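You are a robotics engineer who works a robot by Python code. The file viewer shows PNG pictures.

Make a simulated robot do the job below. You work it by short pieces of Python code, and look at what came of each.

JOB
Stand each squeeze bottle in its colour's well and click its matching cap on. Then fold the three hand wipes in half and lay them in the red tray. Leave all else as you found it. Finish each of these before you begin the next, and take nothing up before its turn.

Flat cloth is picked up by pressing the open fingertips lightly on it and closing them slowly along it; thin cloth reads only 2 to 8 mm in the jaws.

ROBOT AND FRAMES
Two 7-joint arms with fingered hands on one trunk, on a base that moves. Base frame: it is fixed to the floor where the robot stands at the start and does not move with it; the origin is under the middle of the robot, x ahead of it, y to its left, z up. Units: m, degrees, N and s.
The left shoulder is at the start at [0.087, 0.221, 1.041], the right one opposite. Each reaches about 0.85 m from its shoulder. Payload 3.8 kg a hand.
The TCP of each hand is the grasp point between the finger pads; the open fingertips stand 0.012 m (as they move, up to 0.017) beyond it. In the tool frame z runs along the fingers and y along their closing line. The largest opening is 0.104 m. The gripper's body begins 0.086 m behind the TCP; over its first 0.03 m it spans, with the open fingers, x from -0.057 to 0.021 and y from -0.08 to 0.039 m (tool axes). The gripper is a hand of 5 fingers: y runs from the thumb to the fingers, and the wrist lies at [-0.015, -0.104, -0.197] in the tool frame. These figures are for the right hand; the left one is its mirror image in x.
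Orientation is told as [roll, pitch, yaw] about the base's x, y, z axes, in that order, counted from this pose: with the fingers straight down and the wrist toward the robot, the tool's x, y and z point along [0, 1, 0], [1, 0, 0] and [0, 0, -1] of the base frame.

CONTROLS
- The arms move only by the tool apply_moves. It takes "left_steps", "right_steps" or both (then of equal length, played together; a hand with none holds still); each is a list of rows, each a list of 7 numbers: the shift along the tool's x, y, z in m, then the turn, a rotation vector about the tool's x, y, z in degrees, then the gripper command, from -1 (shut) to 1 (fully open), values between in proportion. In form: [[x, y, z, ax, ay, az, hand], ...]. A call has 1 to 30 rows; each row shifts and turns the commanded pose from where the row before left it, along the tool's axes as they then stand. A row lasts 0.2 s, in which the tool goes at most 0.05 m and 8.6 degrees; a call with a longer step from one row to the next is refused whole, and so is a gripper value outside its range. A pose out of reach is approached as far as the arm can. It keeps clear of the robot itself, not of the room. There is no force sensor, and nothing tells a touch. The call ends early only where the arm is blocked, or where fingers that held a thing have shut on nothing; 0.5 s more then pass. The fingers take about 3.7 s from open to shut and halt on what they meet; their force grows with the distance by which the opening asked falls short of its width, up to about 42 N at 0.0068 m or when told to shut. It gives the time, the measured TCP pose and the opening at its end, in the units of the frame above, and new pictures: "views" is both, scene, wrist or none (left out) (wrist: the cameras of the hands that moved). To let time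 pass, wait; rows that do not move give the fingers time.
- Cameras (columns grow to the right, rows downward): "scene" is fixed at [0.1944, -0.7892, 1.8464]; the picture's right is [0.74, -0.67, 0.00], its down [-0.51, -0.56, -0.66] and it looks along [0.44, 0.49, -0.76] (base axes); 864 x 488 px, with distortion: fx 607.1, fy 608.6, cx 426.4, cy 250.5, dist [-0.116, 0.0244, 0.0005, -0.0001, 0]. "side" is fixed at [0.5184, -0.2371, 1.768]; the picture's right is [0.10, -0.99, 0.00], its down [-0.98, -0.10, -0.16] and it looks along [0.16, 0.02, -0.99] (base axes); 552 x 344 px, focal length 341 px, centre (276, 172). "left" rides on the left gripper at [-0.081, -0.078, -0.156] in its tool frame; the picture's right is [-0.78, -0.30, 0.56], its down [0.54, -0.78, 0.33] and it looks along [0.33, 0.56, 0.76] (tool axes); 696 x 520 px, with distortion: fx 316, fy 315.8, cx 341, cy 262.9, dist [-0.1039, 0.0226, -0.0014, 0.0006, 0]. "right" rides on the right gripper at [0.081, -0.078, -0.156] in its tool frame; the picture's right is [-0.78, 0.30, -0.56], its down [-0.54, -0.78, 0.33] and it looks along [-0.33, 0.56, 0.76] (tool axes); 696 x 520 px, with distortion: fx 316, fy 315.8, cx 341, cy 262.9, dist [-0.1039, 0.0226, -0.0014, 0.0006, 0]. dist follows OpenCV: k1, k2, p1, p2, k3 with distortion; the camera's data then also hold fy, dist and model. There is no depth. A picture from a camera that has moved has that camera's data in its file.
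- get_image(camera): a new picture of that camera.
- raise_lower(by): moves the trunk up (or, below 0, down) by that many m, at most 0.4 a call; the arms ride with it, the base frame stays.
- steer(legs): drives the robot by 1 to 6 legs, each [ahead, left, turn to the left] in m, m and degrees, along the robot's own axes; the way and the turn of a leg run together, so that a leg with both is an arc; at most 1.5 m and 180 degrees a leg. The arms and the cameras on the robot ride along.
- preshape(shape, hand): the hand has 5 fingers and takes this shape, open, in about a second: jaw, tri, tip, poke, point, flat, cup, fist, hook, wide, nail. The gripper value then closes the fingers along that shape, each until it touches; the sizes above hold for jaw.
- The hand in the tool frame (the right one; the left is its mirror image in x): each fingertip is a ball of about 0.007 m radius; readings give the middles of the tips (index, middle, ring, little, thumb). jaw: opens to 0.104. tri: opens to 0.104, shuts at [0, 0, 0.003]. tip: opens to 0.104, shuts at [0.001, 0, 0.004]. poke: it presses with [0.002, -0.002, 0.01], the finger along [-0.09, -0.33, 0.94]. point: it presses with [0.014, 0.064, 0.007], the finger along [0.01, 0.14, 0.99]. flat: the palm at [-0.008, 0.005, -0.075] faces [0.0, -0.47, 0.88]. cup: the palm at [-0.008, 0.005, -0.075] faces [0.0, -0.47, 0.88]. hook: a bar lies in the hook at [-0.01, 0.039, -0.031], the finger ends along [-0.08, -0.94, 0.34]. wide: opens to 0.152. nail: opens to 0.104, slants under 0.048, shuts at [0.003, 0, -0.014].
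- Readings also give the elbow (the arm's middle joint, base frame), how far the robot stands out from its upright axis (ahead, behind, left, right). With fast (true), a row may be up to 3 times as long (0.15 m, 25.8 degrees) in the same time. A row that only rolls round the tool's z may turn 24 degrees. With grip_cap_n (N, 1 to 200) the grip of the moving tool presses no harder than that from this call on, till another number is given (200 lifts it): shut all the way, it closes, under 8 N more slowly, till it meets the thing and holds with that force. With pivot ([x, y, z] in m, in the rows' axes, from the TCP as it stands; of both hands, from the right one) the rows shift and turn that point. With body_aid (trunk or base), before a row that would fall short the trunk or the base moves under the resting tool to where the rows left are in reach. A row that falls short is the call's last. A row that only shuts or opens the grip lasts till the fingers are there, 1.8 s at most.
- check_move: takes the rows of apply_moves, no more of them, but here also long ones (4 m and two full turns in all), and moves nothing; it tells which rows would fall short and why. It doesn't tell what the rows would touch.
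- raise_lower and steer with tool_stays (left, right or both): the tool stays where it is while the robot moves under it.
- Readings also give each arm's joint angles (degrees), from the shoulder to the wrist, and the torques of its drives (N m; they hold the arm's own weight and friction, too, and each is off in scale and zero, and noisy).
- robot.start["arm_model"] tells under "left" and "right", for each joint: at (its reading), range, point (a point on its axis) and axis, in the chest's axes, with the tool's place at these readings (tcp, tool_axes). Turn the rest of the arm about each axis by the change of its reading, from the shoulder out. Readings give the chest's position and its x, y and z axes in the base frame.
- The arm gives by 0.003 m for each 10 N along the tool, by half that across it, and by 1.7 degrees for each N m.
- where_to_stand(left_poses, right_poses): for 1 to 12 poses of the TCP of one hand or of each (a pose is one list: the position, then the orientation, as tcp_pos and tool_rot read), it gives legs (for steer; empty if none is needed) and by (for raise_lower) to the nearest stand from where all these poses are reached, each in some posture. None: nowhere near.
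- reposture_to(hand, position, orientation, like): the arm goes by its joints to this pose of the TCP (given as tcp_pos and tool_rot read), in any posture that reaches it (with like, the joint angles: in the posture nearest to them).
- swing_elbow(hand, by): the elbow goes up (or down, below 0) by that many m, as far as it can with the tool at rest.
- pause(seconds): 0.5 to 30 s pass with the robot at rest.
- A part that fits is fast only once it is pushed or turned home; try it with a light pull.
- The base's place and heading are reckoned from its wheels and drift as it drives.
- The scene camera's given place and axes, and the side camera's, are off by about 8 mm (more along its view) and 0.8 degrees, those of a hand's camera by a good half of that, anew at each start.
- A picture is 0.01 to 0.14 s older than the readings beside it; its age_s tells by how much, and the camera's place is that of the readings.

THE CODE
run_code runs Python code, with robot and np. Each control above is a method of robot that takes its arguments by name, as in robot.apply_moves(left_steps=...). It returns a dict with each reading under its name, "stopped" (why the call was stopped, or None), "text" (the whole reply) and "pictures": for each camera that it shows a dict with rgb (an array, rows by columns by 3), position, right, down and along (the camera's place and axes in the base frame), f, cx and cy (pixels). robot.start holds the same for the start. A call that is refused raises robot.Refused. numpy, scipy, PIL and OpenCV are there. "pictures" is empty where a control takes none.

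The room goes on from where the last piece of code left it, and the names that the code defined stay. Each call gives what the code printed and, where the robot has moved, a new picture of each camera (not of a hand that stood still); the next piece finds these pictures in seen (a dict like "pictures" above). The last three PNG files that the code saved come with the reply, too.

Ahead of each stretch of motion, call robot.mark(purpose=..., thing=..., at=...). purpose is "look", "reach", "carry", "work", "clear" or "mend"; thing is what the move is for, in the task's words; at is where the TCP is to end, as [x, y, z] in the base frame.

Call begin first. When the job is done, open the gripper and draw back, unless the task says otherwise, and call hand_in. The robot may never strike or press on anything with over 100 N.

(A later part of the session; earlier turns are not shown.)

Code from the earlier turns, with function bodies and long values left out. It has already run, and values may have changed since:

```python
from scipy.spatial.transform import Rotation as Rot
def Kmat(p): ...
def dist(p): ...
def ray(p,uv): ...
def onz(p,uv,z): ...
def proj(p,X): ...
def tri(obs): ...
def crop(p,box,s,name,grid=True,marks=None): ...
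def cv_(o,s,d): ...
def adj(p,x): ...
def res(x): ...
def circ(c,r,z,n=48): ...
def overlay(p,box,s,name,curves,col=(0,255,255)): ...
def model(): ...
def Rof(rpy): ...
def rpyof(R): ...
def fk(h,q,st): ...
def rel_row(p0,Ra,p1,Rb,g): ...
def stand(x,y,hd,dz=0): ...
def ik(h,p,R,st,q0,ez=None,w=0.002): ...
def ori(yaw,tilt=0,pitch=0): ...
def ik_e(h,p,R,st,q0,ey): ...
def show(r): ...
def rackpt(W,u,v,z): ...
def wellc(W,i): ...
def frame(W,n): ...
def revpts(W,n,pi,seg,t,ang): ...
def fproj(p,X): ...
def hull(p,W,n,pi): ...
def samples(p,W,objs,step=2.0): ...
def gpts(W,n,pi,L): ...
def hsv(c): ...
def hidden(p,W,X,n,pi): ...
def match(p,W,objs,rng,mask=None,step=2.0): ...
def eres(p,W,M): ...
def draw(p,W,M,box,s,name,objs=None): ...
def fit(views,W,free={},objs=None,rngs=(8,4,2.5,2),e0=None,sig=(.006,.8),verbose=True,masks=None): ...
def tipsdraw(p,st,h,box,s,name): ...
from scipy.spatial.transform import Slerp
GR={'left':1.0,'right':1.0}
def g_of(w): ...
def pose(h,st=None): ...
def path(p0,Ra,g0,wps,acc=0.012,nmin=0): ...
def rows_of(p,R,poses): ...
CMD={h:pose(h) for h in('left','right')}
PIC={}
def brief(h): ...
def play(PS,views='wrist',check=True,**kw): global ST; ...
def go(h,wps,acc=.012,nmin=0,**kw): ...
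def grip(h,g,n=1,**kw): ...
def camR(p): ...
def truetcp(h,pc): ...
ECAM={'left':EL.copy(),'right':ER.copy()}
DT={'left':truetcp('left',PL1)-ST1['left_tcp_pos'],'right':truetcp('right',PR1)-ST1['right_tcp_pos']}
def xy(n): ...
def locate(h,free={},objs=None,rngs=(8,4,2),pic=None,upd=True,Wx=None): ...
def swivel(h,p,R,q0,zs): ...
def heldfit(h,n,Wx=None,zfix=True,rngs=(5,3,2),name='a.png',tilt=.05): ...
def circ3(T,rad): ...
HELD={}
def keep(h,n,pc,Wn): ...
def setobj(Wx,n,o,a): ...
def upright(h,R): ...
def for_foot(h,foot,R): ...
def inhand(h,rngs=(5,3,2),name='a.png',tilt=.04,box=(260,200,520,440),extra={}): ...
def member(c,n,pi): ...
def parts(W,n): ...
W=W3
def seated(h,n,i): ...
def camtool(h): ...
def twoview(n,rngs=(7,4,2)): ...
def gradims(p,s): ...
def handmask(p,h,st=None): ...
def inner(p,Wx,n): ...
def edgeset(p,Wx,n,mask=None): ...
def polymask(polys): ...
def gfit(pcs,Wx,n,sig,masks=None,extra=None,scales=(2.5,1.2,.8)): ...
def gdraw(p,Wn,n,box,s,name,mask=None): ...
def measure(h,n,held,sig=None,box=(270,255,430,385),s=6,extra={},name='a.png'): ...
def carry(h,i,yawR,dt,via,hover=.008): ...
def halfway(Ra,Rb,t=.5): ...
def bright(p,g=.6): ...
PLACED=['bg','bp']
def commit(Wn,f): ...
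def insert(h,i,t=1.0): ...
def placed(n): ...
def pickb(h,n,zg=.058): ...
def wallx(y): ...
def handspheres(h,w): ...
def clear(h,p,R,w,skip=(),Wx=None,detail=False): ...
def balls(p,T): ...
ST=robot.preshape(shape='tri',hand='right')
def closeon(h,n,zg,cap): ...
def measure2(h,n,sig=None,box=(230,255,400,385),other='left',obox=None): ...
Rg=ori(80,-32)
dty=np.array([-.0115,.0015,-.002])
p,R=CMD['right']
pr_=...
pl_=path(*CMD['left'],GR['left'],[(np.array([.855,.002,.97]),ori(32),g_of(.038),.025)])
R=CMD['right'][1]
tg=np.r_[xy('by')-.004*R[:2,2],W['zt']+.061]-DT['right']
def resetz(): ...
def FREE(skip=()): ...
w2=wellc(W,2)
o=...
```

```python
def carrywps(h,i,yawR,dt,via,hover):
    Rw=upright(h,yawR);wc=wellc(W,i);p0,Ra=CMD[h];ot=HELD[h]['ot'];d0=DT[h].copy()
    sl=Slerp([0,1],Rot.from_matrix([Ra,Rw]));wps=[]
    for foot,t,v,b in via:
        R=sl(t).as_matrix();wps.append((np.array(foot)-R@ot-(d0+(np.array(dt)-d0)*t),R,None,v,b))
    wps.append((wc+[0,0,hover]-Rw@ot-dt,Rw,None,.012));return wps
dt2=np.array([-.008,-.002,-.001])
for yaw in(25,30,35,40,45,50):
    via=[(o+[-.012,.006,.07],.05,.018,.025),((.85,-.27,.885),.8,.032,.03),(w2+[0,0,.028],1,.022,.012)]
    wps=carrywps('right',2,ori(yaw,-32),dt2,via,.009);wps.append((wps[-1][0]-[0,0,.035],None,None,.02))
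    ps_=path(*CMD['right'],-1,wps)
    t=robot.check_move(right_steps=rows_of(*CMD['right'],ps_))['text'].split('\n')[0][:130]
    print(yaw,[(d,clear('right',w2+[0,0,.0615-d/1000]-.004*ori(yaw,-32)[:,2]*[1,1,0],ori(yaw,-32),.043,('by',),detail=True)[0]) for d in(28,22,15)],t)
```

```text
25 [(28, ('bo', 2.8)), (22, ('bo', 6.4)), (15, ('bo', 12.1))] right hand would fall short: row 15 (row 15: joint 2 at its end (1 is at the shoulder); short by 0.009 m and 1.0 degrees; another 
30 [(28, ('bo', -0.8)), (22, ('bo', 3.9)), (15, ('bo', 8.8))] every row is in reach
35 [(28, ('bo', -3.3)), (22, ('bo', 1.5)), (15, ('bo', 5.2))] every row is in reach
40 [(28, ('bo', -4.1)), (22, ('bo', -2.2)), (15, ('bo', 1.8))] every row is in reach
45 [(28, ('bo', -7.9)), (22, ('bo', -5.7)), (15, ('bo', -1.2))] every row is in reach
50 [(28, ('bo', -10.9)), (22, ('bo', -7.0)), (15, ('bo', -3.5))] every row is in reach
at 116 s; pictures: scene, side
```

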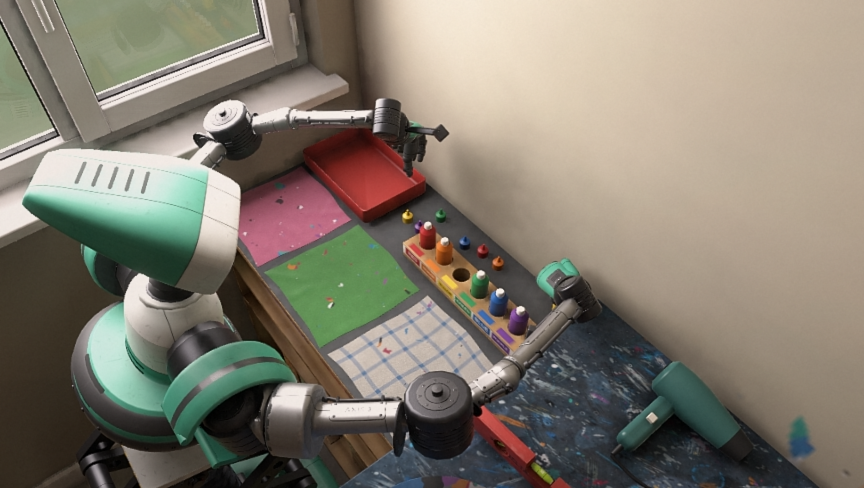

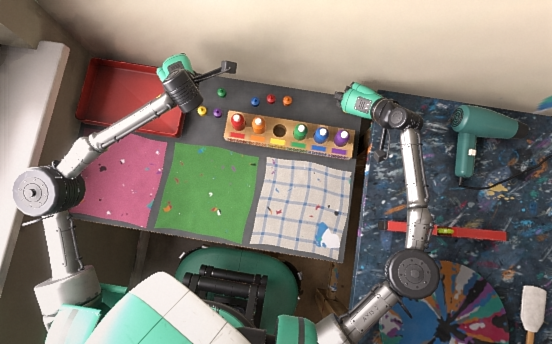

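```python
if carry('right',2,ori(32,-32),dt2,via,hover=.009):
    ECAM['right']=np.r_[-.008,-.003,.0045,np.radians([.95,-.15,-.35])]
    f=FREE();pc,Wn,o,a=measure('right','by',True,extra=f,box=(230,255,400,385));commit(Wn,f);print('off well',((o-wellc(W,2))*1000).round(1))
```

```text
right tcp [0.793, -0.2266, 0.9178] [-31.8, -0.1, 31.9] w 0.0285 elbow [0.4779, -0.4828, 1.1399] q [-49.0, 145.8, 69.2, 104.8, 61.7, -63.5, 34.3] lag [ 1.  -2.  -2.6] chest [0.2251, -0.0933, 1.052] t 120.2
cam [-6.  -4.6  6. ] [ 1.1  -0.29 -0.64] n 665 mad 0.22
true tcp [ 0.7858 -0.2295  0.9205] d told [-7.2 -2.9  2.7] d cmd [-6.3 -4.9  0.1]
by foot [ 0.7854 -0.2327  0.8587] shift [ 1.4 -0.7 -0. ] tilt [-0.08  0.43] axis at tcp (tool) [-1.8 -1.8  1.1]
rack 0.7816 -0.2586 -3.76 bg top [-0.3 -0.5 60.6] bp top [ 1.1  0.8 60.6] bo top [-0.4 -0.  60.6] br top [ 0.7  1.3 60.6] bb top [-1.  -0.6 60.6]
off well [ 2.  -2.6 10.1]
at 120 s; pictures: scene, right, side, a.png
```

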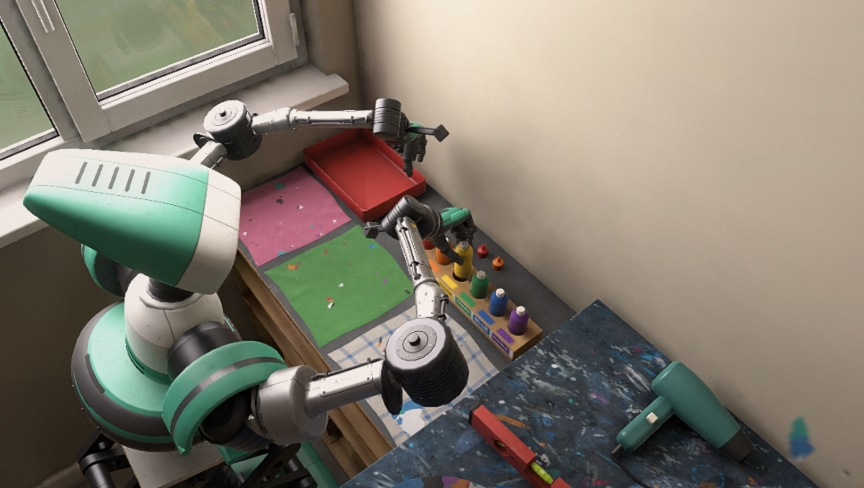

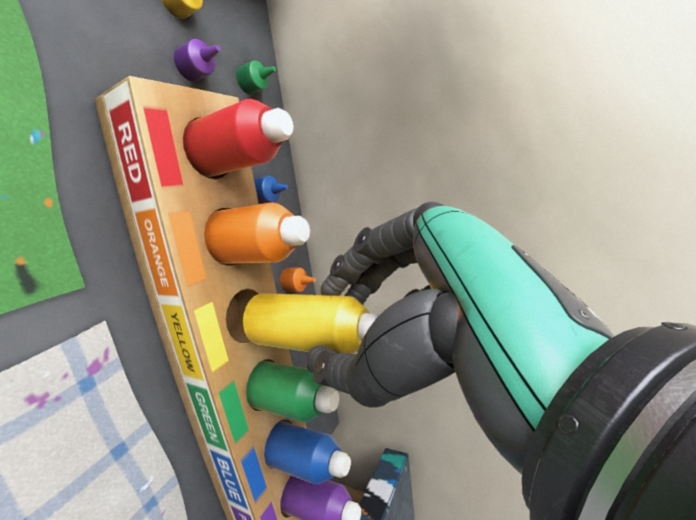

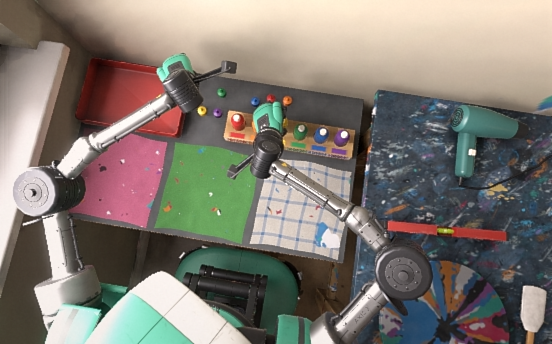

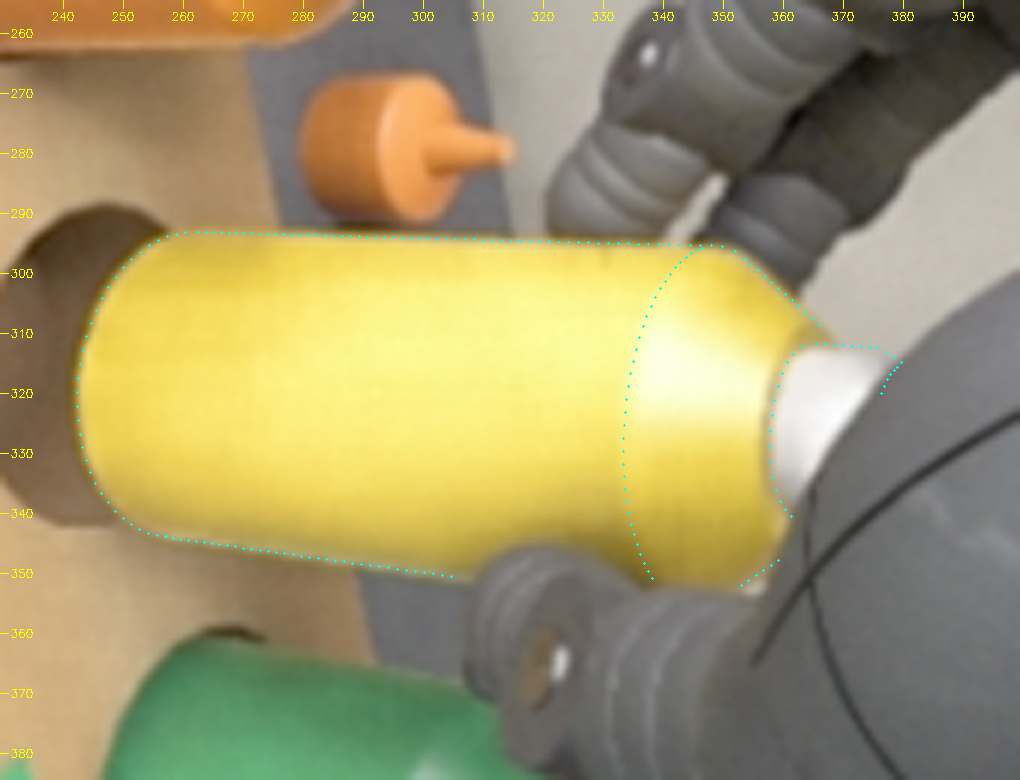

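```python
w2=wellc(W,2);Rw=Rot.from_euler('z',1.5,degrees=True).as_matrix()@upright('right',CMD['right'][1]);l0=pose('right')[0]-CMD['right'][0];print(ST['right_joint torques'])
if go('right',[(for_foot('right',w2+[0,0,.004],Rw),Rw,None,.004,.002),(for_foot('right',w2+[0,0,-.014],Rw),Rw,None,.005)]):
    dl=pose('right')[0]-CMD['right'][0]-l0;print('extra lag',(dl*1000).round(1),ST['right_joint torques'])
    if dl[2]<.002:
        go('right',[(for_foot('right',w2+[0,0,-.0245],Rw),Rw,None,.006)]);dl=pose('right')[0]-CMD['right'][0]-l0;print('extra lag',(dl*1000).round(1),ST['right_joint torques'])
f=FREE();pc,Wn,o,a=measure('right','by',True,sig=dict(x=.001,y=.001,z=.003,a=.01,b=.01),extra=f,box=(230,220,400,385));print('off well',((o-wellc(Wn,2))*1000).round(1))
```

```text
[15.65, 0.28, 8.05, -2.85, -0.76, 0.25, -0.05]
right tcp [0.7909, -0.2244, 0.8943] [-31.3, -0.5, 33.7] w 0.0278 elbow [0.479, -0.4871, 1.132] q [-50.7, 145.1, 67.6, 106.2, 58.6, -60.6, 35.9] lag [ 0.8 -1.9 -2. ] chest [0.2251, -0.0933, 1.052] t 121.7
extra lag [-0.1  0.1  0.6] [15.56, 0.56, 8.05, -2.84, -0.83, 0.26, 0.01]
right tcp [0.7904, -0.2247, 0.8838] [-31.4, -0.4, 33.7] w 0.0278 elbow [0.4811, -0.486, 1.128] q [-51.5, 145.3, 66.7, 106.5, 57.1, -60.1, 37.2] lag [ 0.3 -2.2 -2. ] chest [0.2251, -0.0933, 1.052] t 122.5
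extra lag [-0.6 -0.2  0.6] [14.98, -0.24, 7.96, -2.1, -0.77, 0.31, 0.02]
cam [-5.9 -3.8  6.6] [ 1.11 -0.24 -0.71] n 550 mad 0.22
true tcp [ 0.7832 -0.2274  0.887 ] d told [-7.2 -2.7  3.2] d cmd [-6.9 -4.9  1.2]
by foot [ 0.7821 -0.2302  0.8257] shift [-0.9 -0.2  0.5] tilt [ 0.12 -0.  ] axis at tcp (tool) [-1.5 -2.3  0.9]
off well [ -1.4  -0.2 -22.9]
at 123 s; pictures: scene, right, side, a.png
```

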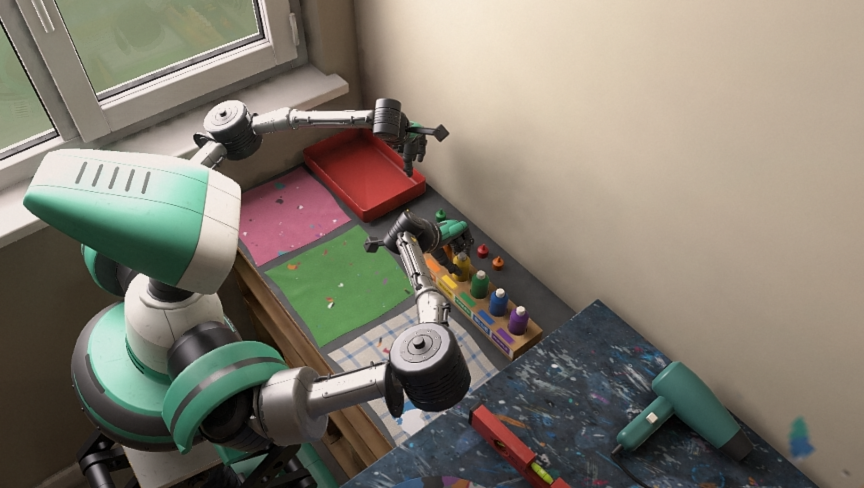

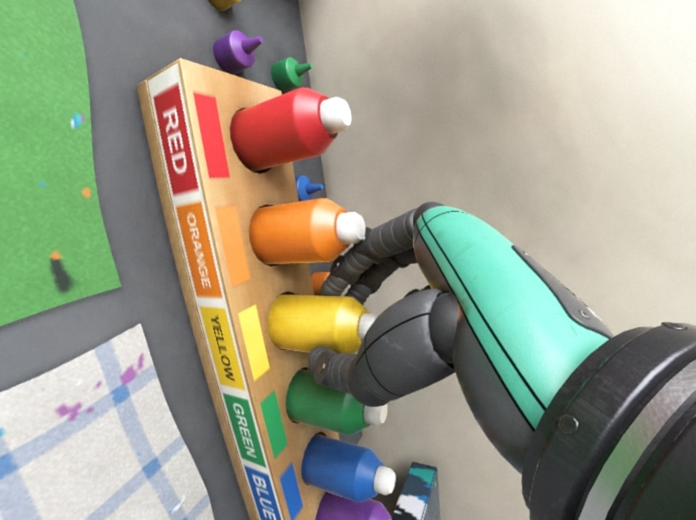

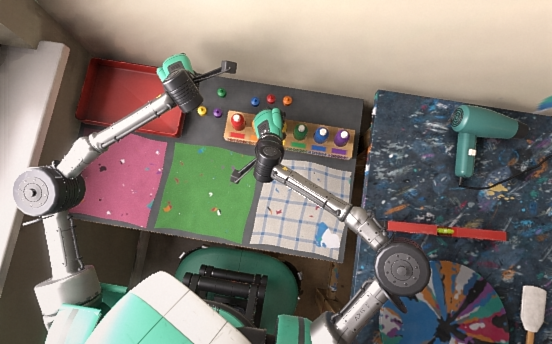

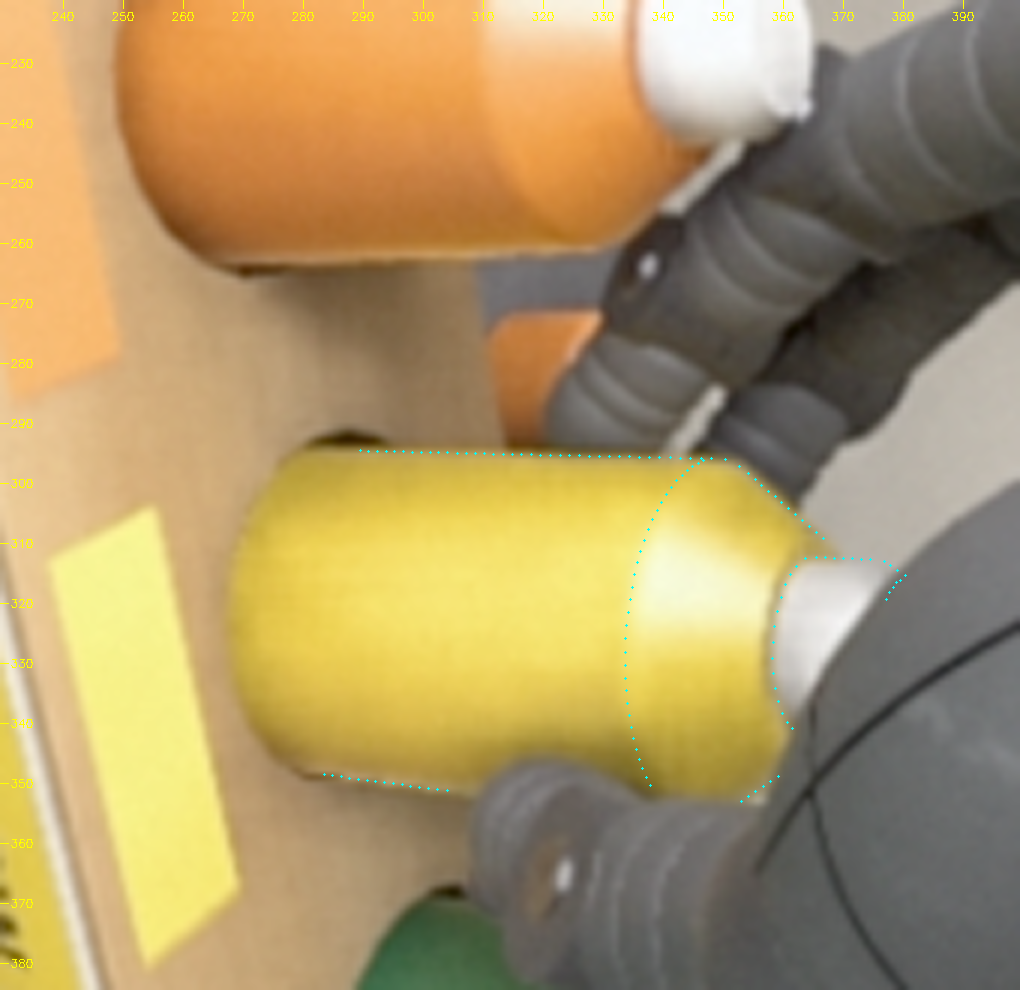

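```python
placed('by')
p,R=CMD['right'];park=np.array([.60,-.41,1.05])
robot.mark(purpose='clear',thing='yellow squeeze bottle',at=[float(v) for v in park])
grip('right',g_of(.043),views=None)
if go('right',[(p+[0,0,.075],None,None,.02,.025),(park,ori(48),g_of(.07),.04)]):
    ECAM['right']=np.r_[-.006,0,.002,np.radians([.6,0,0])]
    f=FREE();f.update(byz=.004);pc,Wn,M=locate('right',free=f);commit(Wn,f)
    draw(pc,Wn,M,(150,20,450,300),4,'a.png')
Wt=dict(W);gone=[]
for k in 'pbgyor':
    n='c'+k;out=[]
    for yaw in range(-30,75,5):
        for tilt in(0,-6,-12):
            R=ori(yaw,tilt);p=np.r_[xy(n)-.004*R[:2,2],W['zt']+.0135]
            out.append((min(clear('left',p+[0,0,dz],R,.036,(n,),Wt) for dz in(.006,.025)),yaw,tilt))
    out.sort(reverse=True)
    print(n,[(round(c*1000,1),y,t) for c,y,t in out[:3]],'| level',[(round(c*1000,1),y) for c,y,t in out if t==0][:4])
    o,_,_,a=frame(Wt,'b'+k);setobj(Wt,n,o+a*W['hs'],a)
```

```text
right tcp [0.7904, -0.2246, 0.8843] [-31.4, -0.5, 33.7] w 0.0422 elbow [0.4809, -0.4861, 1.129] q [-51.4, 145.3, 66.8, 106.5, 57.1, -60.1, 37.1] lag [ 0.3 -2.1 -1.5] chest [0.2249, -0.0933, 1.052] t 124.0
right tcp [0.6005, -0.4122, 1.0484] [0.0, 0.1, 47.7] w 0.0707 elbow [0.2799, -0.6149, 1.0779] q [-32.2, 96.4, 80.6, 111.0, 119.9, -83.2, -17.8] lag [ 0.5 -2.2 -1.6] chest [0.225, -0.0934, 1.0517] t 127.2
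cam [-3.4 -2.4 -0.9] [ 0.66 -0.12 -0.86] n 359 mad 0.21
true tcp [ 0.5961 -0.4137  1.0465] d told [-4.4 -1.5 -1.9] d cmd [-3.9 -3.7 -3.5]
rack 0.7822 -0.2587 -3.64 bg top [-1.2  0.2 60.6] bp top [ 0.6  0.5 60.6] bo top [-0.7  0.1 60.6] br top [-0.1  1.8 60.6] bb top [-1.8 -0.5 60.6] by top [-1.2  0.8 59.9]
cp [(np.float64(11.5), 15, 0), (np.float64(11.5), 10, 0), (np.float64(11.5), 5, 0)] | level [(np.float64(11.5), 15), (np.float64(11.5), 10), (np.float64(11.5), 5), (np.float64(11.5), 0)]
cb [(np.float64(11.5), 55, 0), (np.float64(11.5), 50, 0), (np.float64(11.5), 45, 0)] | level [(np.float64(11.5), 55), (np.float64(11.5), 50), (np.float64(11.5), 45), (np.float64(11.5), 40)]
cg [(np.float64(10.6), 55, -6), (np.float64(10.6), 50, -6), (np.float64(10.6), 45, -6)] | level [(np.float64(10.5), 50), (np.float64(9.2), 45), (np.float64(7.2), 40), (np.float64(5.5), 35)]
cy [(np.float64(11.5), -25, 0), (np.float64(11.5), -30, 0), (np.float64(11.1), -20, 0)] | level [(np.float64(11.5), -25), (np.float64(11.5), -30), (np.float64(11.1), -20), (np.float64(10.1), -15)]
co [(np.float64(5.1), 45, -6), (np.float64(4.9), 45, -12), (np.float64(3.6), 50, -6)] | level [(np.float64(3.4), 50), (np.float64(2.1), 45), (np.float64(0.1), 40), (np.float64(-1.6), 35)]
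cr [(np.float64(10.6), 55, -6), (np.float64(9.8), 50, -6), (np.float64(7.7), 45, -12)] | level [(np.float64(5.7), 50), (np.float64(4.4), 45), (np.float64(2.4), 40), (np.float64(0.7), 35)]
at 127 s; pictures: scene, right, side, a.png
```

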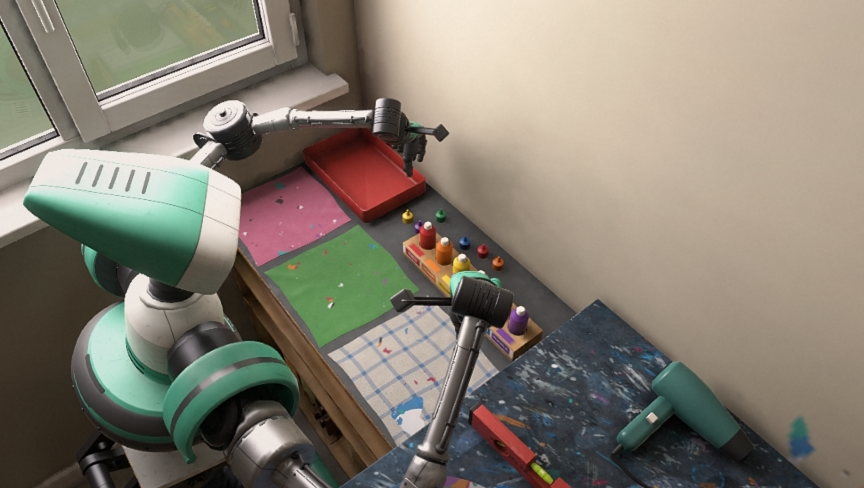

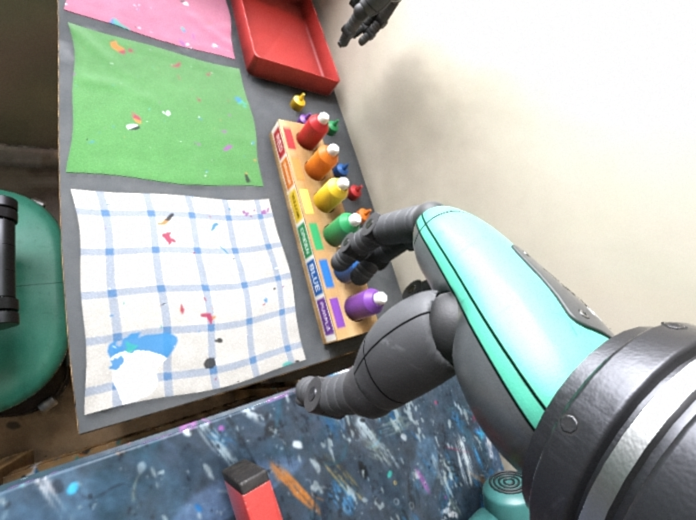

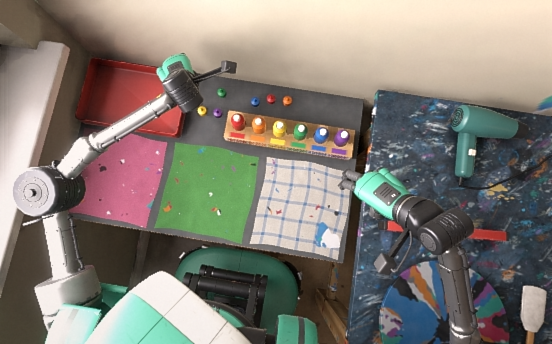

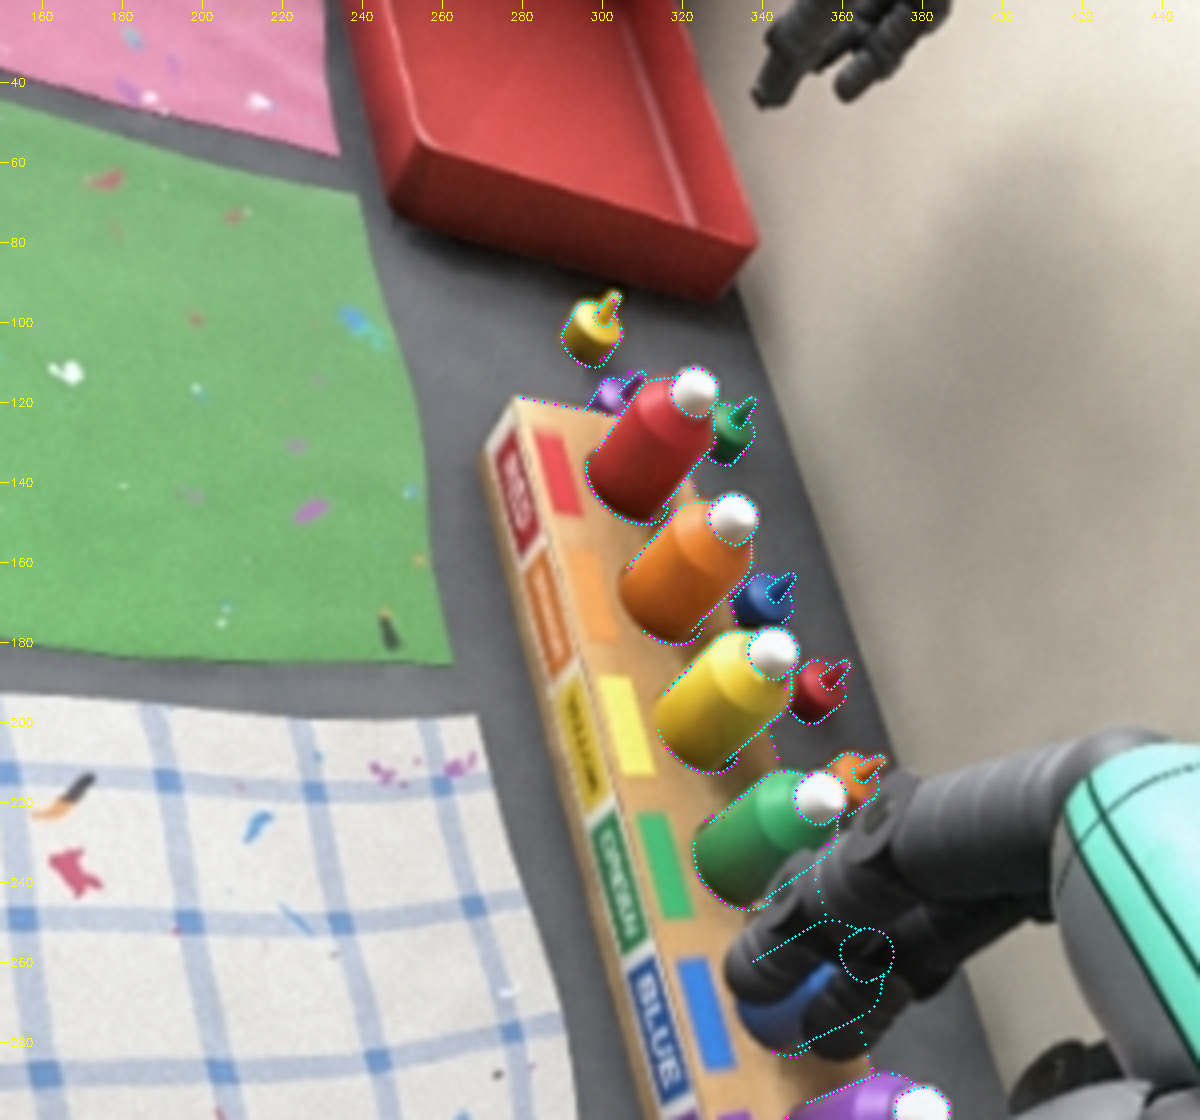

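```python
from PIL import Image
for c in ['scene','side','left']:
    r=robot.get_image(camera=c)
    PIC.update(r['pictures'])
    Image.fromarray(PIC[c]['rgb']).save(f'{c}_now.png')
```

```text
at 127 s; pictures: scene_now.png, side_now.png, left_now.png
```

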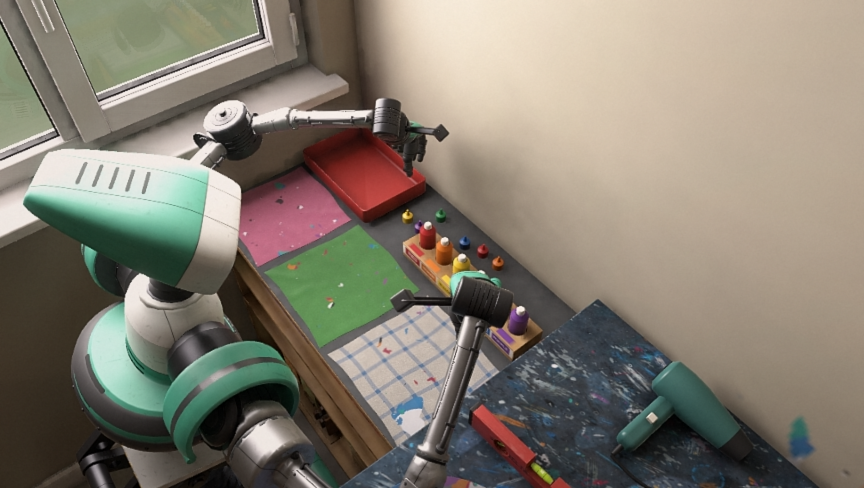

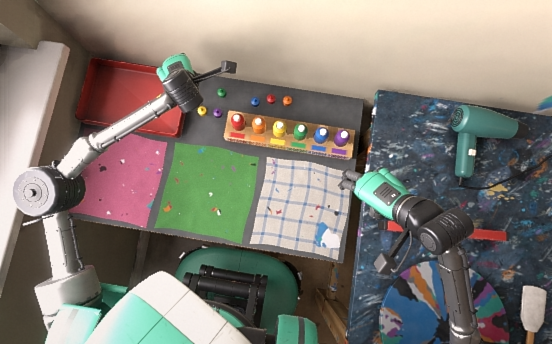

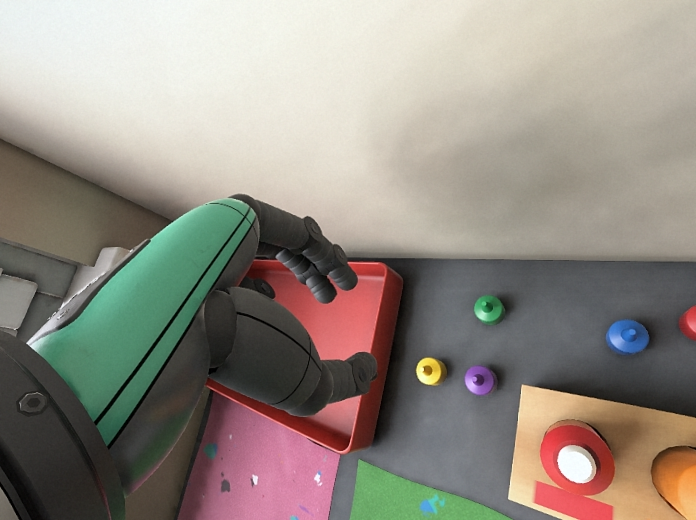

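```python
def turned(st,dth,da=0,dl=0,dz=0):
    x,y,th=st['robot x, y, heading'];Rz=Rot.from_euler('z',dth,degrees=True).as_matrix();c=np.array([x,y,0]);s=dict(st)
    t=Rot.from_euler('z',th,degrees=True).as_matrix()@[da,dl,dz]
    s['chest position']=Rz@(np.array(st['chest position'])-c)+c+t;s['chest axes']=(Rz@np.array(st['chest axes']).T).T;return s
S2=turned(ST,-12);q0=np.array(ST['left_joint angles'])
def rep(nm,p,R,S2,q0,h='left',zs=(None,1.0,1.08,1.15)):
    for z in zs:
        q,e,pts=ik(h,np.array(p),R,S2,q0,ez=z);print(nm,z,q.round(0),round(e,1),'elbow',pts[3].round(3),'d',np.linalg.norm(pts[5]-pts[1]).round(3))
rep('stay',*CMD['left'],S2,q0)
zg=W['zt']+.0135
for n,yaw,tilt in [('cp',5,0),('cb',45,0),('cg',45,0),('cy',0,0),('co',45,-12),('cr',52,-6)]:
    p=np.r_[xy(n),zg];rep(n,p-DT['left'],ori(yaw,tilt),S2,q0,zs=(None,1.02));print('   ',clear('left',p,ori(yaw,tilt),.036,skip=[n],detail=True))
for n in ['bp','bb','bg','by','bo','br']:
    for yaw in (-10,10):
        p=np.r_[xy(n),.8205+.079+.0135];rep(n+str(yaw),p-DT['left'],ori(yaw),S2,q0,zs=(None,));print('   ',clear('left',p,ori(yaw),.036,skip=[n],detail=True))
```

```text
stay None [ 120.   49.  -88.   93.   62. -102.   85.] 0.0 elbow [0.579 0.226 1.093] d 0.47
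stay 1.0 [  94.   43.  -53.   93.   40. -115.   74.] 0.0 elbow [0.596 0.199 1.011] d 0.47
stay 1.08 [ 115.   49.  -82.   93.   59. -104.   84.] 0.0 elbow [0.583 0.224 1.08 ] d 0.47
stay 1.15 [ 139.   47. -113.   93.   75.  -91.   89.] 0.0 elbow [0.562 0.223 1.15 ] d 0.47
cp None [107.  55. -95. 105.  53. -75.  77.] 0.0 elbow [0.57  0.251 1.041] d 0.425
cp 1.02 [ 99.  55. -86. 105.  51. -78.  75.] 0.0 elbow [0.569 0.252 1.02 ] d 0.425
    [('table', 5.5), ('cg', 11.0), ('rack', 18.4), ('cy', 18.8)]
cb None [105.  18. -94.  64.  56. -97. 106.] 0.0 elbow [0.618 0.068 1.036] d 0.558
cb 1.02 [ 102.   18.  -87.   64.   50. -100.  104.] 0.0 elbow [0.617 0.069 1.02 ] d 0.558
    [('table', 5.5), ('rack', 12.5), ('bo', 15.9), ('wall', 20.4)]
cg None [106.  34. -95.  75.  55. -94. 102.] 0.0 elbow [0.612 0.151 1.039] d 0.528
cg 1.02 [101.  34. -87.  75.  50. -97. 100.] 0.0 elbow [0.611 0.152 1.02 ] d 0.528
    [('table', 5.5), ('wall', 9.2), ('rack', 25.0), ('cp', 27.8)]
cy None [107.  64. -96. 108.  55. -69.  67.] 0.0 elbow [0.542 0.287 1.041] d 0.415
cy 1.02 [ 97.  64. -84. 108.  53. -72.  65.] 0.0 elbow [0.541 0.287 1.02 ] d 0.415
    [('tray', 2.7), ('table', 5.5), ('cp', 26.5), ('cg', 30.5)]
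co None [104.   6. -93.  53.  52. -89. 114.] 0.0 elbow [0.607 0.008 1.029] d 0.581
co 1.02 [102.   6. -89.  53.  48. -90. 113.] 0.0 elbow [0.606 0.008 1.02 ] d 0.581
    [('cr', 3.8), ('table', 3.8), ('wall', 7.4), ('by', 14.2)]
cr None [105.   8. -93.  51.  55. -95. 113.] 0.0 elbow [0.609 0.017 1.032] d 0.586
cr 1.02 [102.   8. -87.  51.  49. -97. 111.] 0.0 elbow [0.609 0.017 1.02 ] d 0.586
    [('table', 4.6), ('cb', 9.1), ('co', 10.3), ('wall', 10.5)]
bp-10 None [113.  -6. -89.  54.  61. -80.  69.] 0.0 elbow [ 0.581 -0.049  1.076] d 0.579
    [('bb', 36.8), ('rack', 53.4), ('hi', 57.6), ('bg', 77.1)]
bp10 None [114. -17. -90.  39.  60. -89.  81.] 0.0 elbow [ 0.55  -0.094  1.077] d 0.605
    [('bb', 29.7), ('rack', 53.4), ('hi', 61.8), ('bg', 70.9)]
bb-10 None [113.   7. -88.  72.  61. -83.  72.] 0.0 elbow [0.606 0.014 1.077] d 0.537
    [('bp', 30.0), ('bg', 37.4), ('rack', 53.4), ('by', 78.4)]
bb10 None [114.  -1. -90.  62.  60. -93.  88.] 0.0 elbow [ 0.592 -0.024  1.081] d 0.561
    [('bg', 29.3), ('bp', 36.4), ('rack', 53.4), ('by', 72.7)]
bg-10 None [113.  18. -88.  84.  61. -83.  73.] 0.0 elbow [0.616 0.072 1.076] d 0.5
    [('bb', 33.1), ('by', 38.2), ('rack', 53.4), ('bo', 77.3)]
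bg10 None [114.  11. -90.  77.  60. -94.  90.] 0.0 elbow [0.611 0.036 1.081] d 0.522
    [('by', 30.3), ('bb', 36.3), ('rack', 53.4), ('bo', 71.5)]
by-10 None [113.  29. -88.  94.  62. -83.  72.] 0.0 elbow [0.614 0.128 1.074] d 0.466
    [('bg', 32.5), ('bo', 37.1), ('rack', 53.4), ('br', 78.2)]
by10 None [114.  23. -89.  89.  60. -95.  90.] 0.0 elbow [0.616 0.094 1.08 ] d 0.485
    [('bo', 29.2), ('bg', 36.8), ('rack', 53.4), ('br', 72.5)]
bo-10 None [113.  40. -88. 102.  62. -82.  70.] 0.0 elbow [0.602 0.18  1.071] d 0.438
    [('by', 32.2), ('br', 38.3), ('rack', 53.4), ('cb', 82.8)]
bo10 None [114.  33. -89.  98.  60. -94.  88.] 0.0 elbow [0.61  0.148 1.078] d 0.453
    [('br', 30.2), ('by', 36.4), ('rack', 53.4), ('cb', 83.4)]
br-10 None [113.  50. -88. 107.  64. -80.  65.] 0.0 elbow [0.581 0.229 1.068] d 0.415
    [('bo', 34.3), ('rack', 53.4), ('cb', 82.5), ('cp', 84.3)]
br10 None [114.  44. -89. 105.  61. -92.  85.] 0.0 elbow [0.594 0.2   1.074] d 0.427
    [('bo', 37.2), ('rack', 53.4), ('cp', 79.1), ('cb', 83.3)]
at 127 s; pictures: none, as the robot has not moved
```

```python
def scan(n,yaws,tilts,Sx,gone=(),pitches=(0,)):
    out=[]
    for yaw in yaws:
        for tilt in tilts:
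          for pt in pitches:
            p=np.r_[xy(n),zg];R=ori(yaw,tilt,pt);q,e,pts=ik('left',p-DT['left'],R,Sx,q0)
            c=[x for x in clear('left',p,R,.036,skip=[n,*gone],detail=True) if x[0]!='table']
            out.append((yaw,tilt,pt,c[:2],pts[3,1].round(3),round(e,1)))
    for o in out: print(n,*o)
for dth in(-12,-15):
    print(dth);Sx=turned(ST,dth)
    scan('cp',(10,20,30,40,60,75),(0,),Sx)
    scan('cy',(10,25,40,55),(0,8),Sx,gone=('cp','cb','cg'))
```

```text
-12
cp 10 0 0 [('cg', 10.6), ('rack', 15.5)] 0.245 0.0
cp 20 0 0 [('rack', 9.9), ('cg', 11.3)] 0.23 0.0
cp 30 0 0 [('rack', 4.8), ('cy', 11.0)] 0.214 0.0
cp 40 0 0 [('rack', 0.4), ('cy', 5.8)] 0.197 0.0
cp 60 0 0 [('rack', -6.1), ('cy', -4.0)] 0.162 0.0
cp 75 0 0 [('rack', -8.9), ('cy', -6.2)] 0.137 0.0
cy 10 0 0 [('tray', 2.4), ('br', 48.3)] 0.276 0.0
cy 10 8 0 [('tray', 9.5), ('br', 32.6)] 0.255 0.0
cy 25 0 0 [('tray', 2.4), ('br', 43.3)] 0.255 0.0
cy 25 8 0 [('tray', 9.3), ('br', 31.2)] 0.231 0.0
cy 40 0 0 [('tray', -2.7), ('rack', 44.5)] 0.232 0.0
cy 40 8 0 [('tray', 0.7), ('rack', 40.5)] 0.207 0.0
cy 55 0 0 [('tray', -8.8), ('rack', 38.9)] 0.208 0.0
cy 55 8 0 [('tray', -6.4), ('rack', 36.0)] 0.183 0.0
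-15
cp 10 0 0 [('cg', 10.6), ('rack', 15.5)] 0.246 0.0
cp 20 0 0 [('rack', 9.9), ('cg', 11.3)] 0.232 0.0
cp 30 0 0 [('rack', 4.8), ('cy', 11.0)] 0.216 0.0
cp 40 0 0 [('rack', 0.4), ('cy', 5.8)] 0.199 0.0
cp 60 0 0 [('rack', -6.1), ('cy', -4.0)] 0.166 0.0
cp 75 0 0 [('rack', -8.9), ('cy', -6.2)] 0.142 0.0
cy 10 0 0 [('tray', 2.4), ('br', 48.3)] 0.277 0.0
cy 10 8 0 [('tray', 9.5), ('br', 32.6)] 0.256 0.0
cy 25 0 0 [('tray', 2.4), ('br', 43.3)] 0.257 0.0
cy 25 8 0 [('tray', 9.3), ('br', 31.2)] 0.234 0.0
cy 40 0 0 [('tray', -2.7), ('rack', 44.5)] 0.234 0.0
cy 40 8 0 [('tray', 0.7), ('rack', 40.5)] 0.21 0.0
cy 55 0 0 [('tray', -8.8), ('rack', 38.9)] 0.21 0.0
cy 55 8 0 [('tray', -6.4), ('rack', 36.0)] 0.187 0.0
at 127 s; pictures: none, as the robot has not moved
```

```python
zg=W['zt']+.0135
robot.mark(purpose='reach',thing='purple cap',at=[float(v) for v in np.r_[xy('cp'),zg]-DT['left']])
ST=robot.steer(legs=[[0,0,-12]],tool_stays='left')
print(ST['text'])
for h in('left','right'): CMD[h]=pose(h)
PIC.update(ST['pictures']);PIC.update(robot.get_image(camera='left')['pictures'])
pc,Wn,M=locate('left',rngs=(14,8,4,2));print((ECAM['left'][:3]*1000).round(1),np.degrees(ECAM['left'][3:]).round(2))
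draw(pc,Wn,M,(380,260,696,520),3,'a.png')
```

```text
clock: 129.6
left_tcp_pos: [0.8572, -0.0043, 0.9677]
left_tool_rot: [-0.1, -0.2, 31.5]
left_width: 0.0385
left_shape: tri
left_fingertips: [[-0.0091, 0.0252, 0.0031], [0.0082, 0.0256, 0.0025], [0.0251, -0.0068, -0.0566], [0.0371, -0.0082, -0.0617], [-0.0009, -0.0275, 0.0035]]
left_joint angles: [119.6, 47.1, -88.8, 91.7, 61.8, -101.3, 85.9]
left_joint torques: [17.09, -2.39, 7.86, -0.53, -0.64, -0.02, -0.06]
left_elbow: [0.5861, 0.2142, 1.095]
right_tcp_pos: [0.5235, -0.4943, 1.0487]
right_tool_rot: [-0.1, 0.2, 35.8]
right_width: 0.0707
right_shape: tri
right_fingertips: [[0.0092, 0.0422, 0.0039], [-0.0079, 0.042, 0.0037], [-0.0252, -0.0072, -0.0558], [-0.0356, -0.0084, -0.0627], [-0.0005, -0.0429, 0.0029]]
right_joint angles: [-32.4, 96.5, 80.4, 110.9, 120.0, -83.1, -18.3]
right_joint torques: [7.7, 7.17, 6.91, -1.95, 0.32, 0.72, -0.03]
right_elbow: [0.1668, -0.6239, 1.0789]
trunk travel left (down, up): [-0.132, 0.324]
robot x, y, heading: [0.1813, -0.099, -16.6]
stands out: [0.67, 0.35, 0.49, 0.56]
chest position: [0.2246, -0.1029, 1.0532]
chest axes: [[0.9238, -0.2754, -0.2659], [0.2835, 0.9589, -0.0082], [0.2572, -0.0678, 0.964]]
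cam [-8.5  3.7 -5.3] [ 0.35 -0.01  0.38] n 271 mad 0.28
true tcp [ 0.8475 -0.0071  0.9733] d told [-9.7 -2.8  5.6] d cmd [-9.7 -2.8  5.6]
[-8.5  3.7 -5.3] [ 0.35 -0.01  0.38]
at 130 s; pictures: scene, right, left, side, a.png
```

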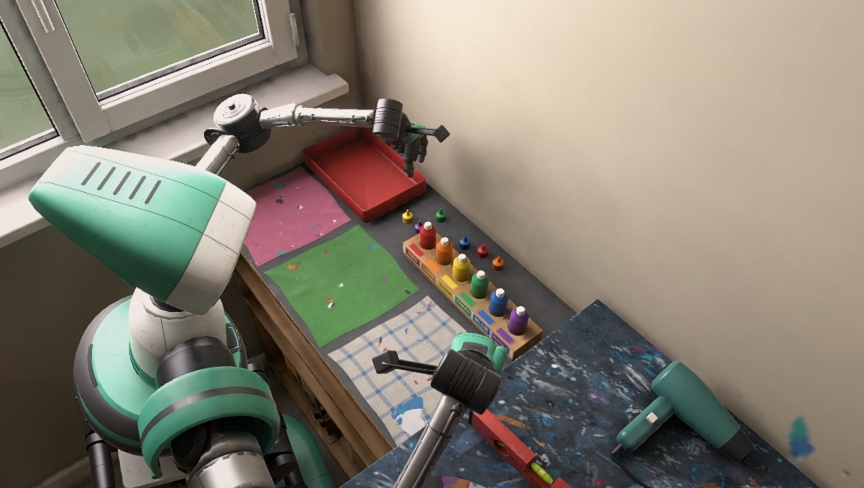

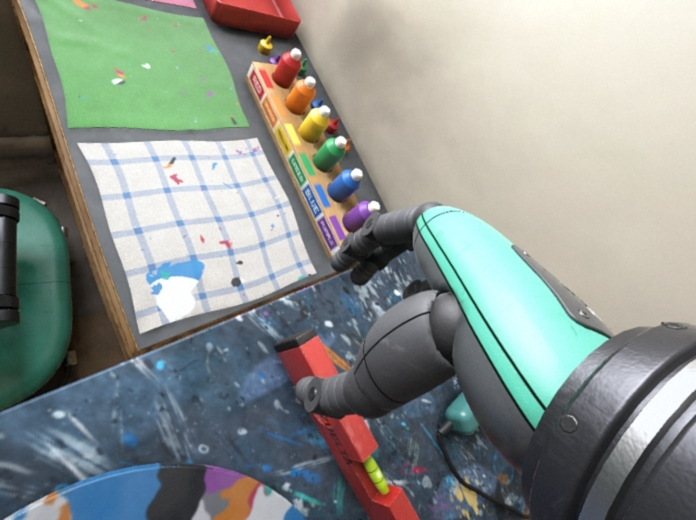

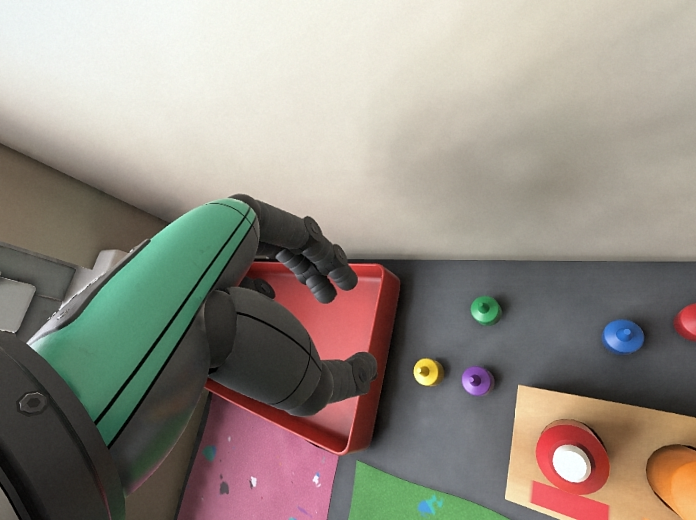

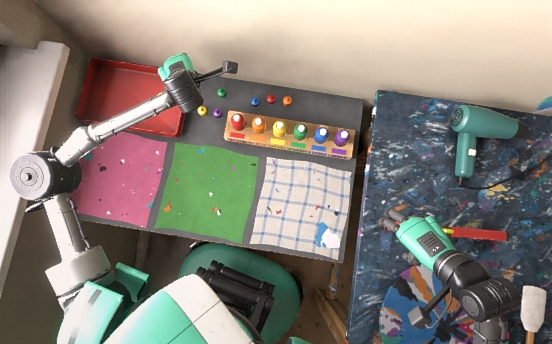

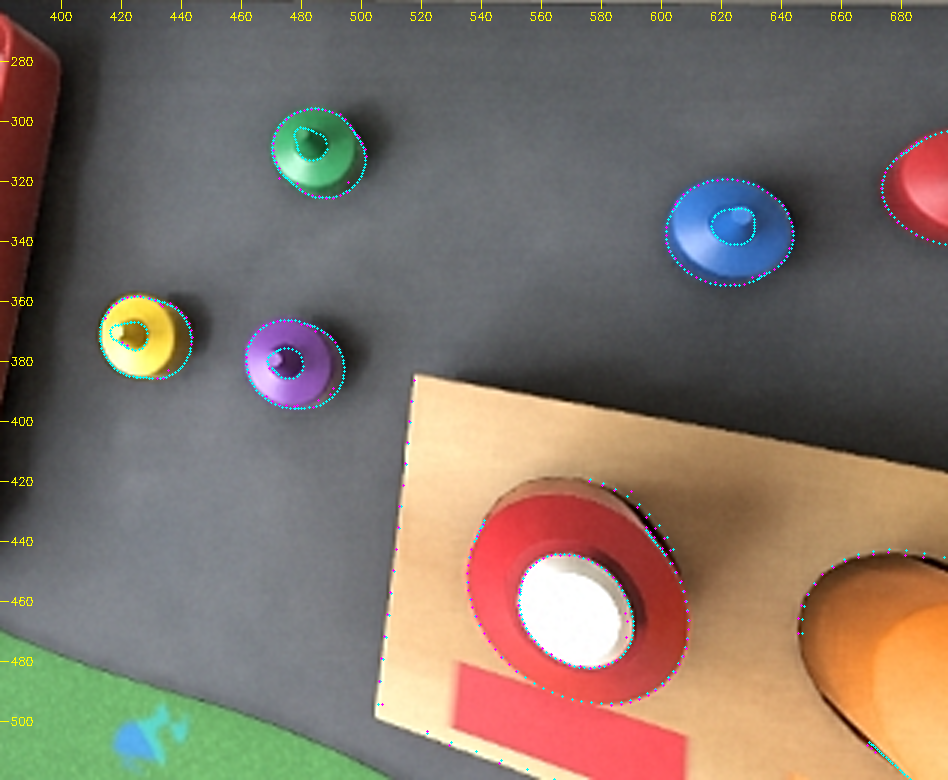

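```python
def pathclear(h,wps,skip=(),acc=.012,capheld=None):
    P=path(*CMD[h],GR[h],wps,acc);worst={}
    for p,R,g in P:
        for n,d in clear(h,p+DT[h],R,(g+1)*.052 if g>-.99 else .022,skip=skip,detail=True): worst[n]=min(worst.get(n,1e9),d)
    print(len(P),'rows; clear',sorted(worst.items(),key=lambda t:t[1])[:5]);return P
h='left';R=ori(18,0);tg=np.r_[xy('cp'),zg+.002]-DT[h]
wps=[(tg+[0,0,.05],R,g_of(.037),.03,.03),(tg,R,None,.015,0)]
pathclear(h,wps)
go(h,wps)
pc,Wn,M=locate(h,free=dict(cpx=.001,cpy=.001));print((Wn['cpx']-W['cpx'])*1000,(Wn['cpy']-W['cpy'])*1000)
print('cap from tcp (tool)',(R.T@(np.r_[Wn['cpx'],Wn['cpy'],zg]-truetcp(h,pc))*1000).round(1))
draw(pc,Wn,M,(270,240,470,400),5,'a.png')
```

```text
9 rows; clear [('cp', 5.7), ('table', 7.5), ('rack', 11.4), ('cg', 11.4), ('cy', 22.5)]
left tcp [0.8368, -0.0436, 0.8182] [-0.1, 0.1, 18.1] w 0.0377 elbow [0.5871, 0.223, 1.038] q [105.3, 49.4, -94.0, 101.3, 51.9, -84.9, 89.5] lag [ 0.3  0.8 -0.6] chest [0.2245, -0.1028, 1.0535] t 131.7
cam [-8.5  2.6 -2.2] [ 0.32 -0.44  0.23] n 463 mad 0.35
true tcp [ 0.8265 -0.0476  0.8272] d told [-10.3  -4.    9. ] d cmd [-10.   -3.2   8.5]
0.2439516381563811 -0.602542927987372
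cap from tcp (tool) [-0.4  0.5  4.9]
at 132 s; pictures: scene, left, side, a.png
```

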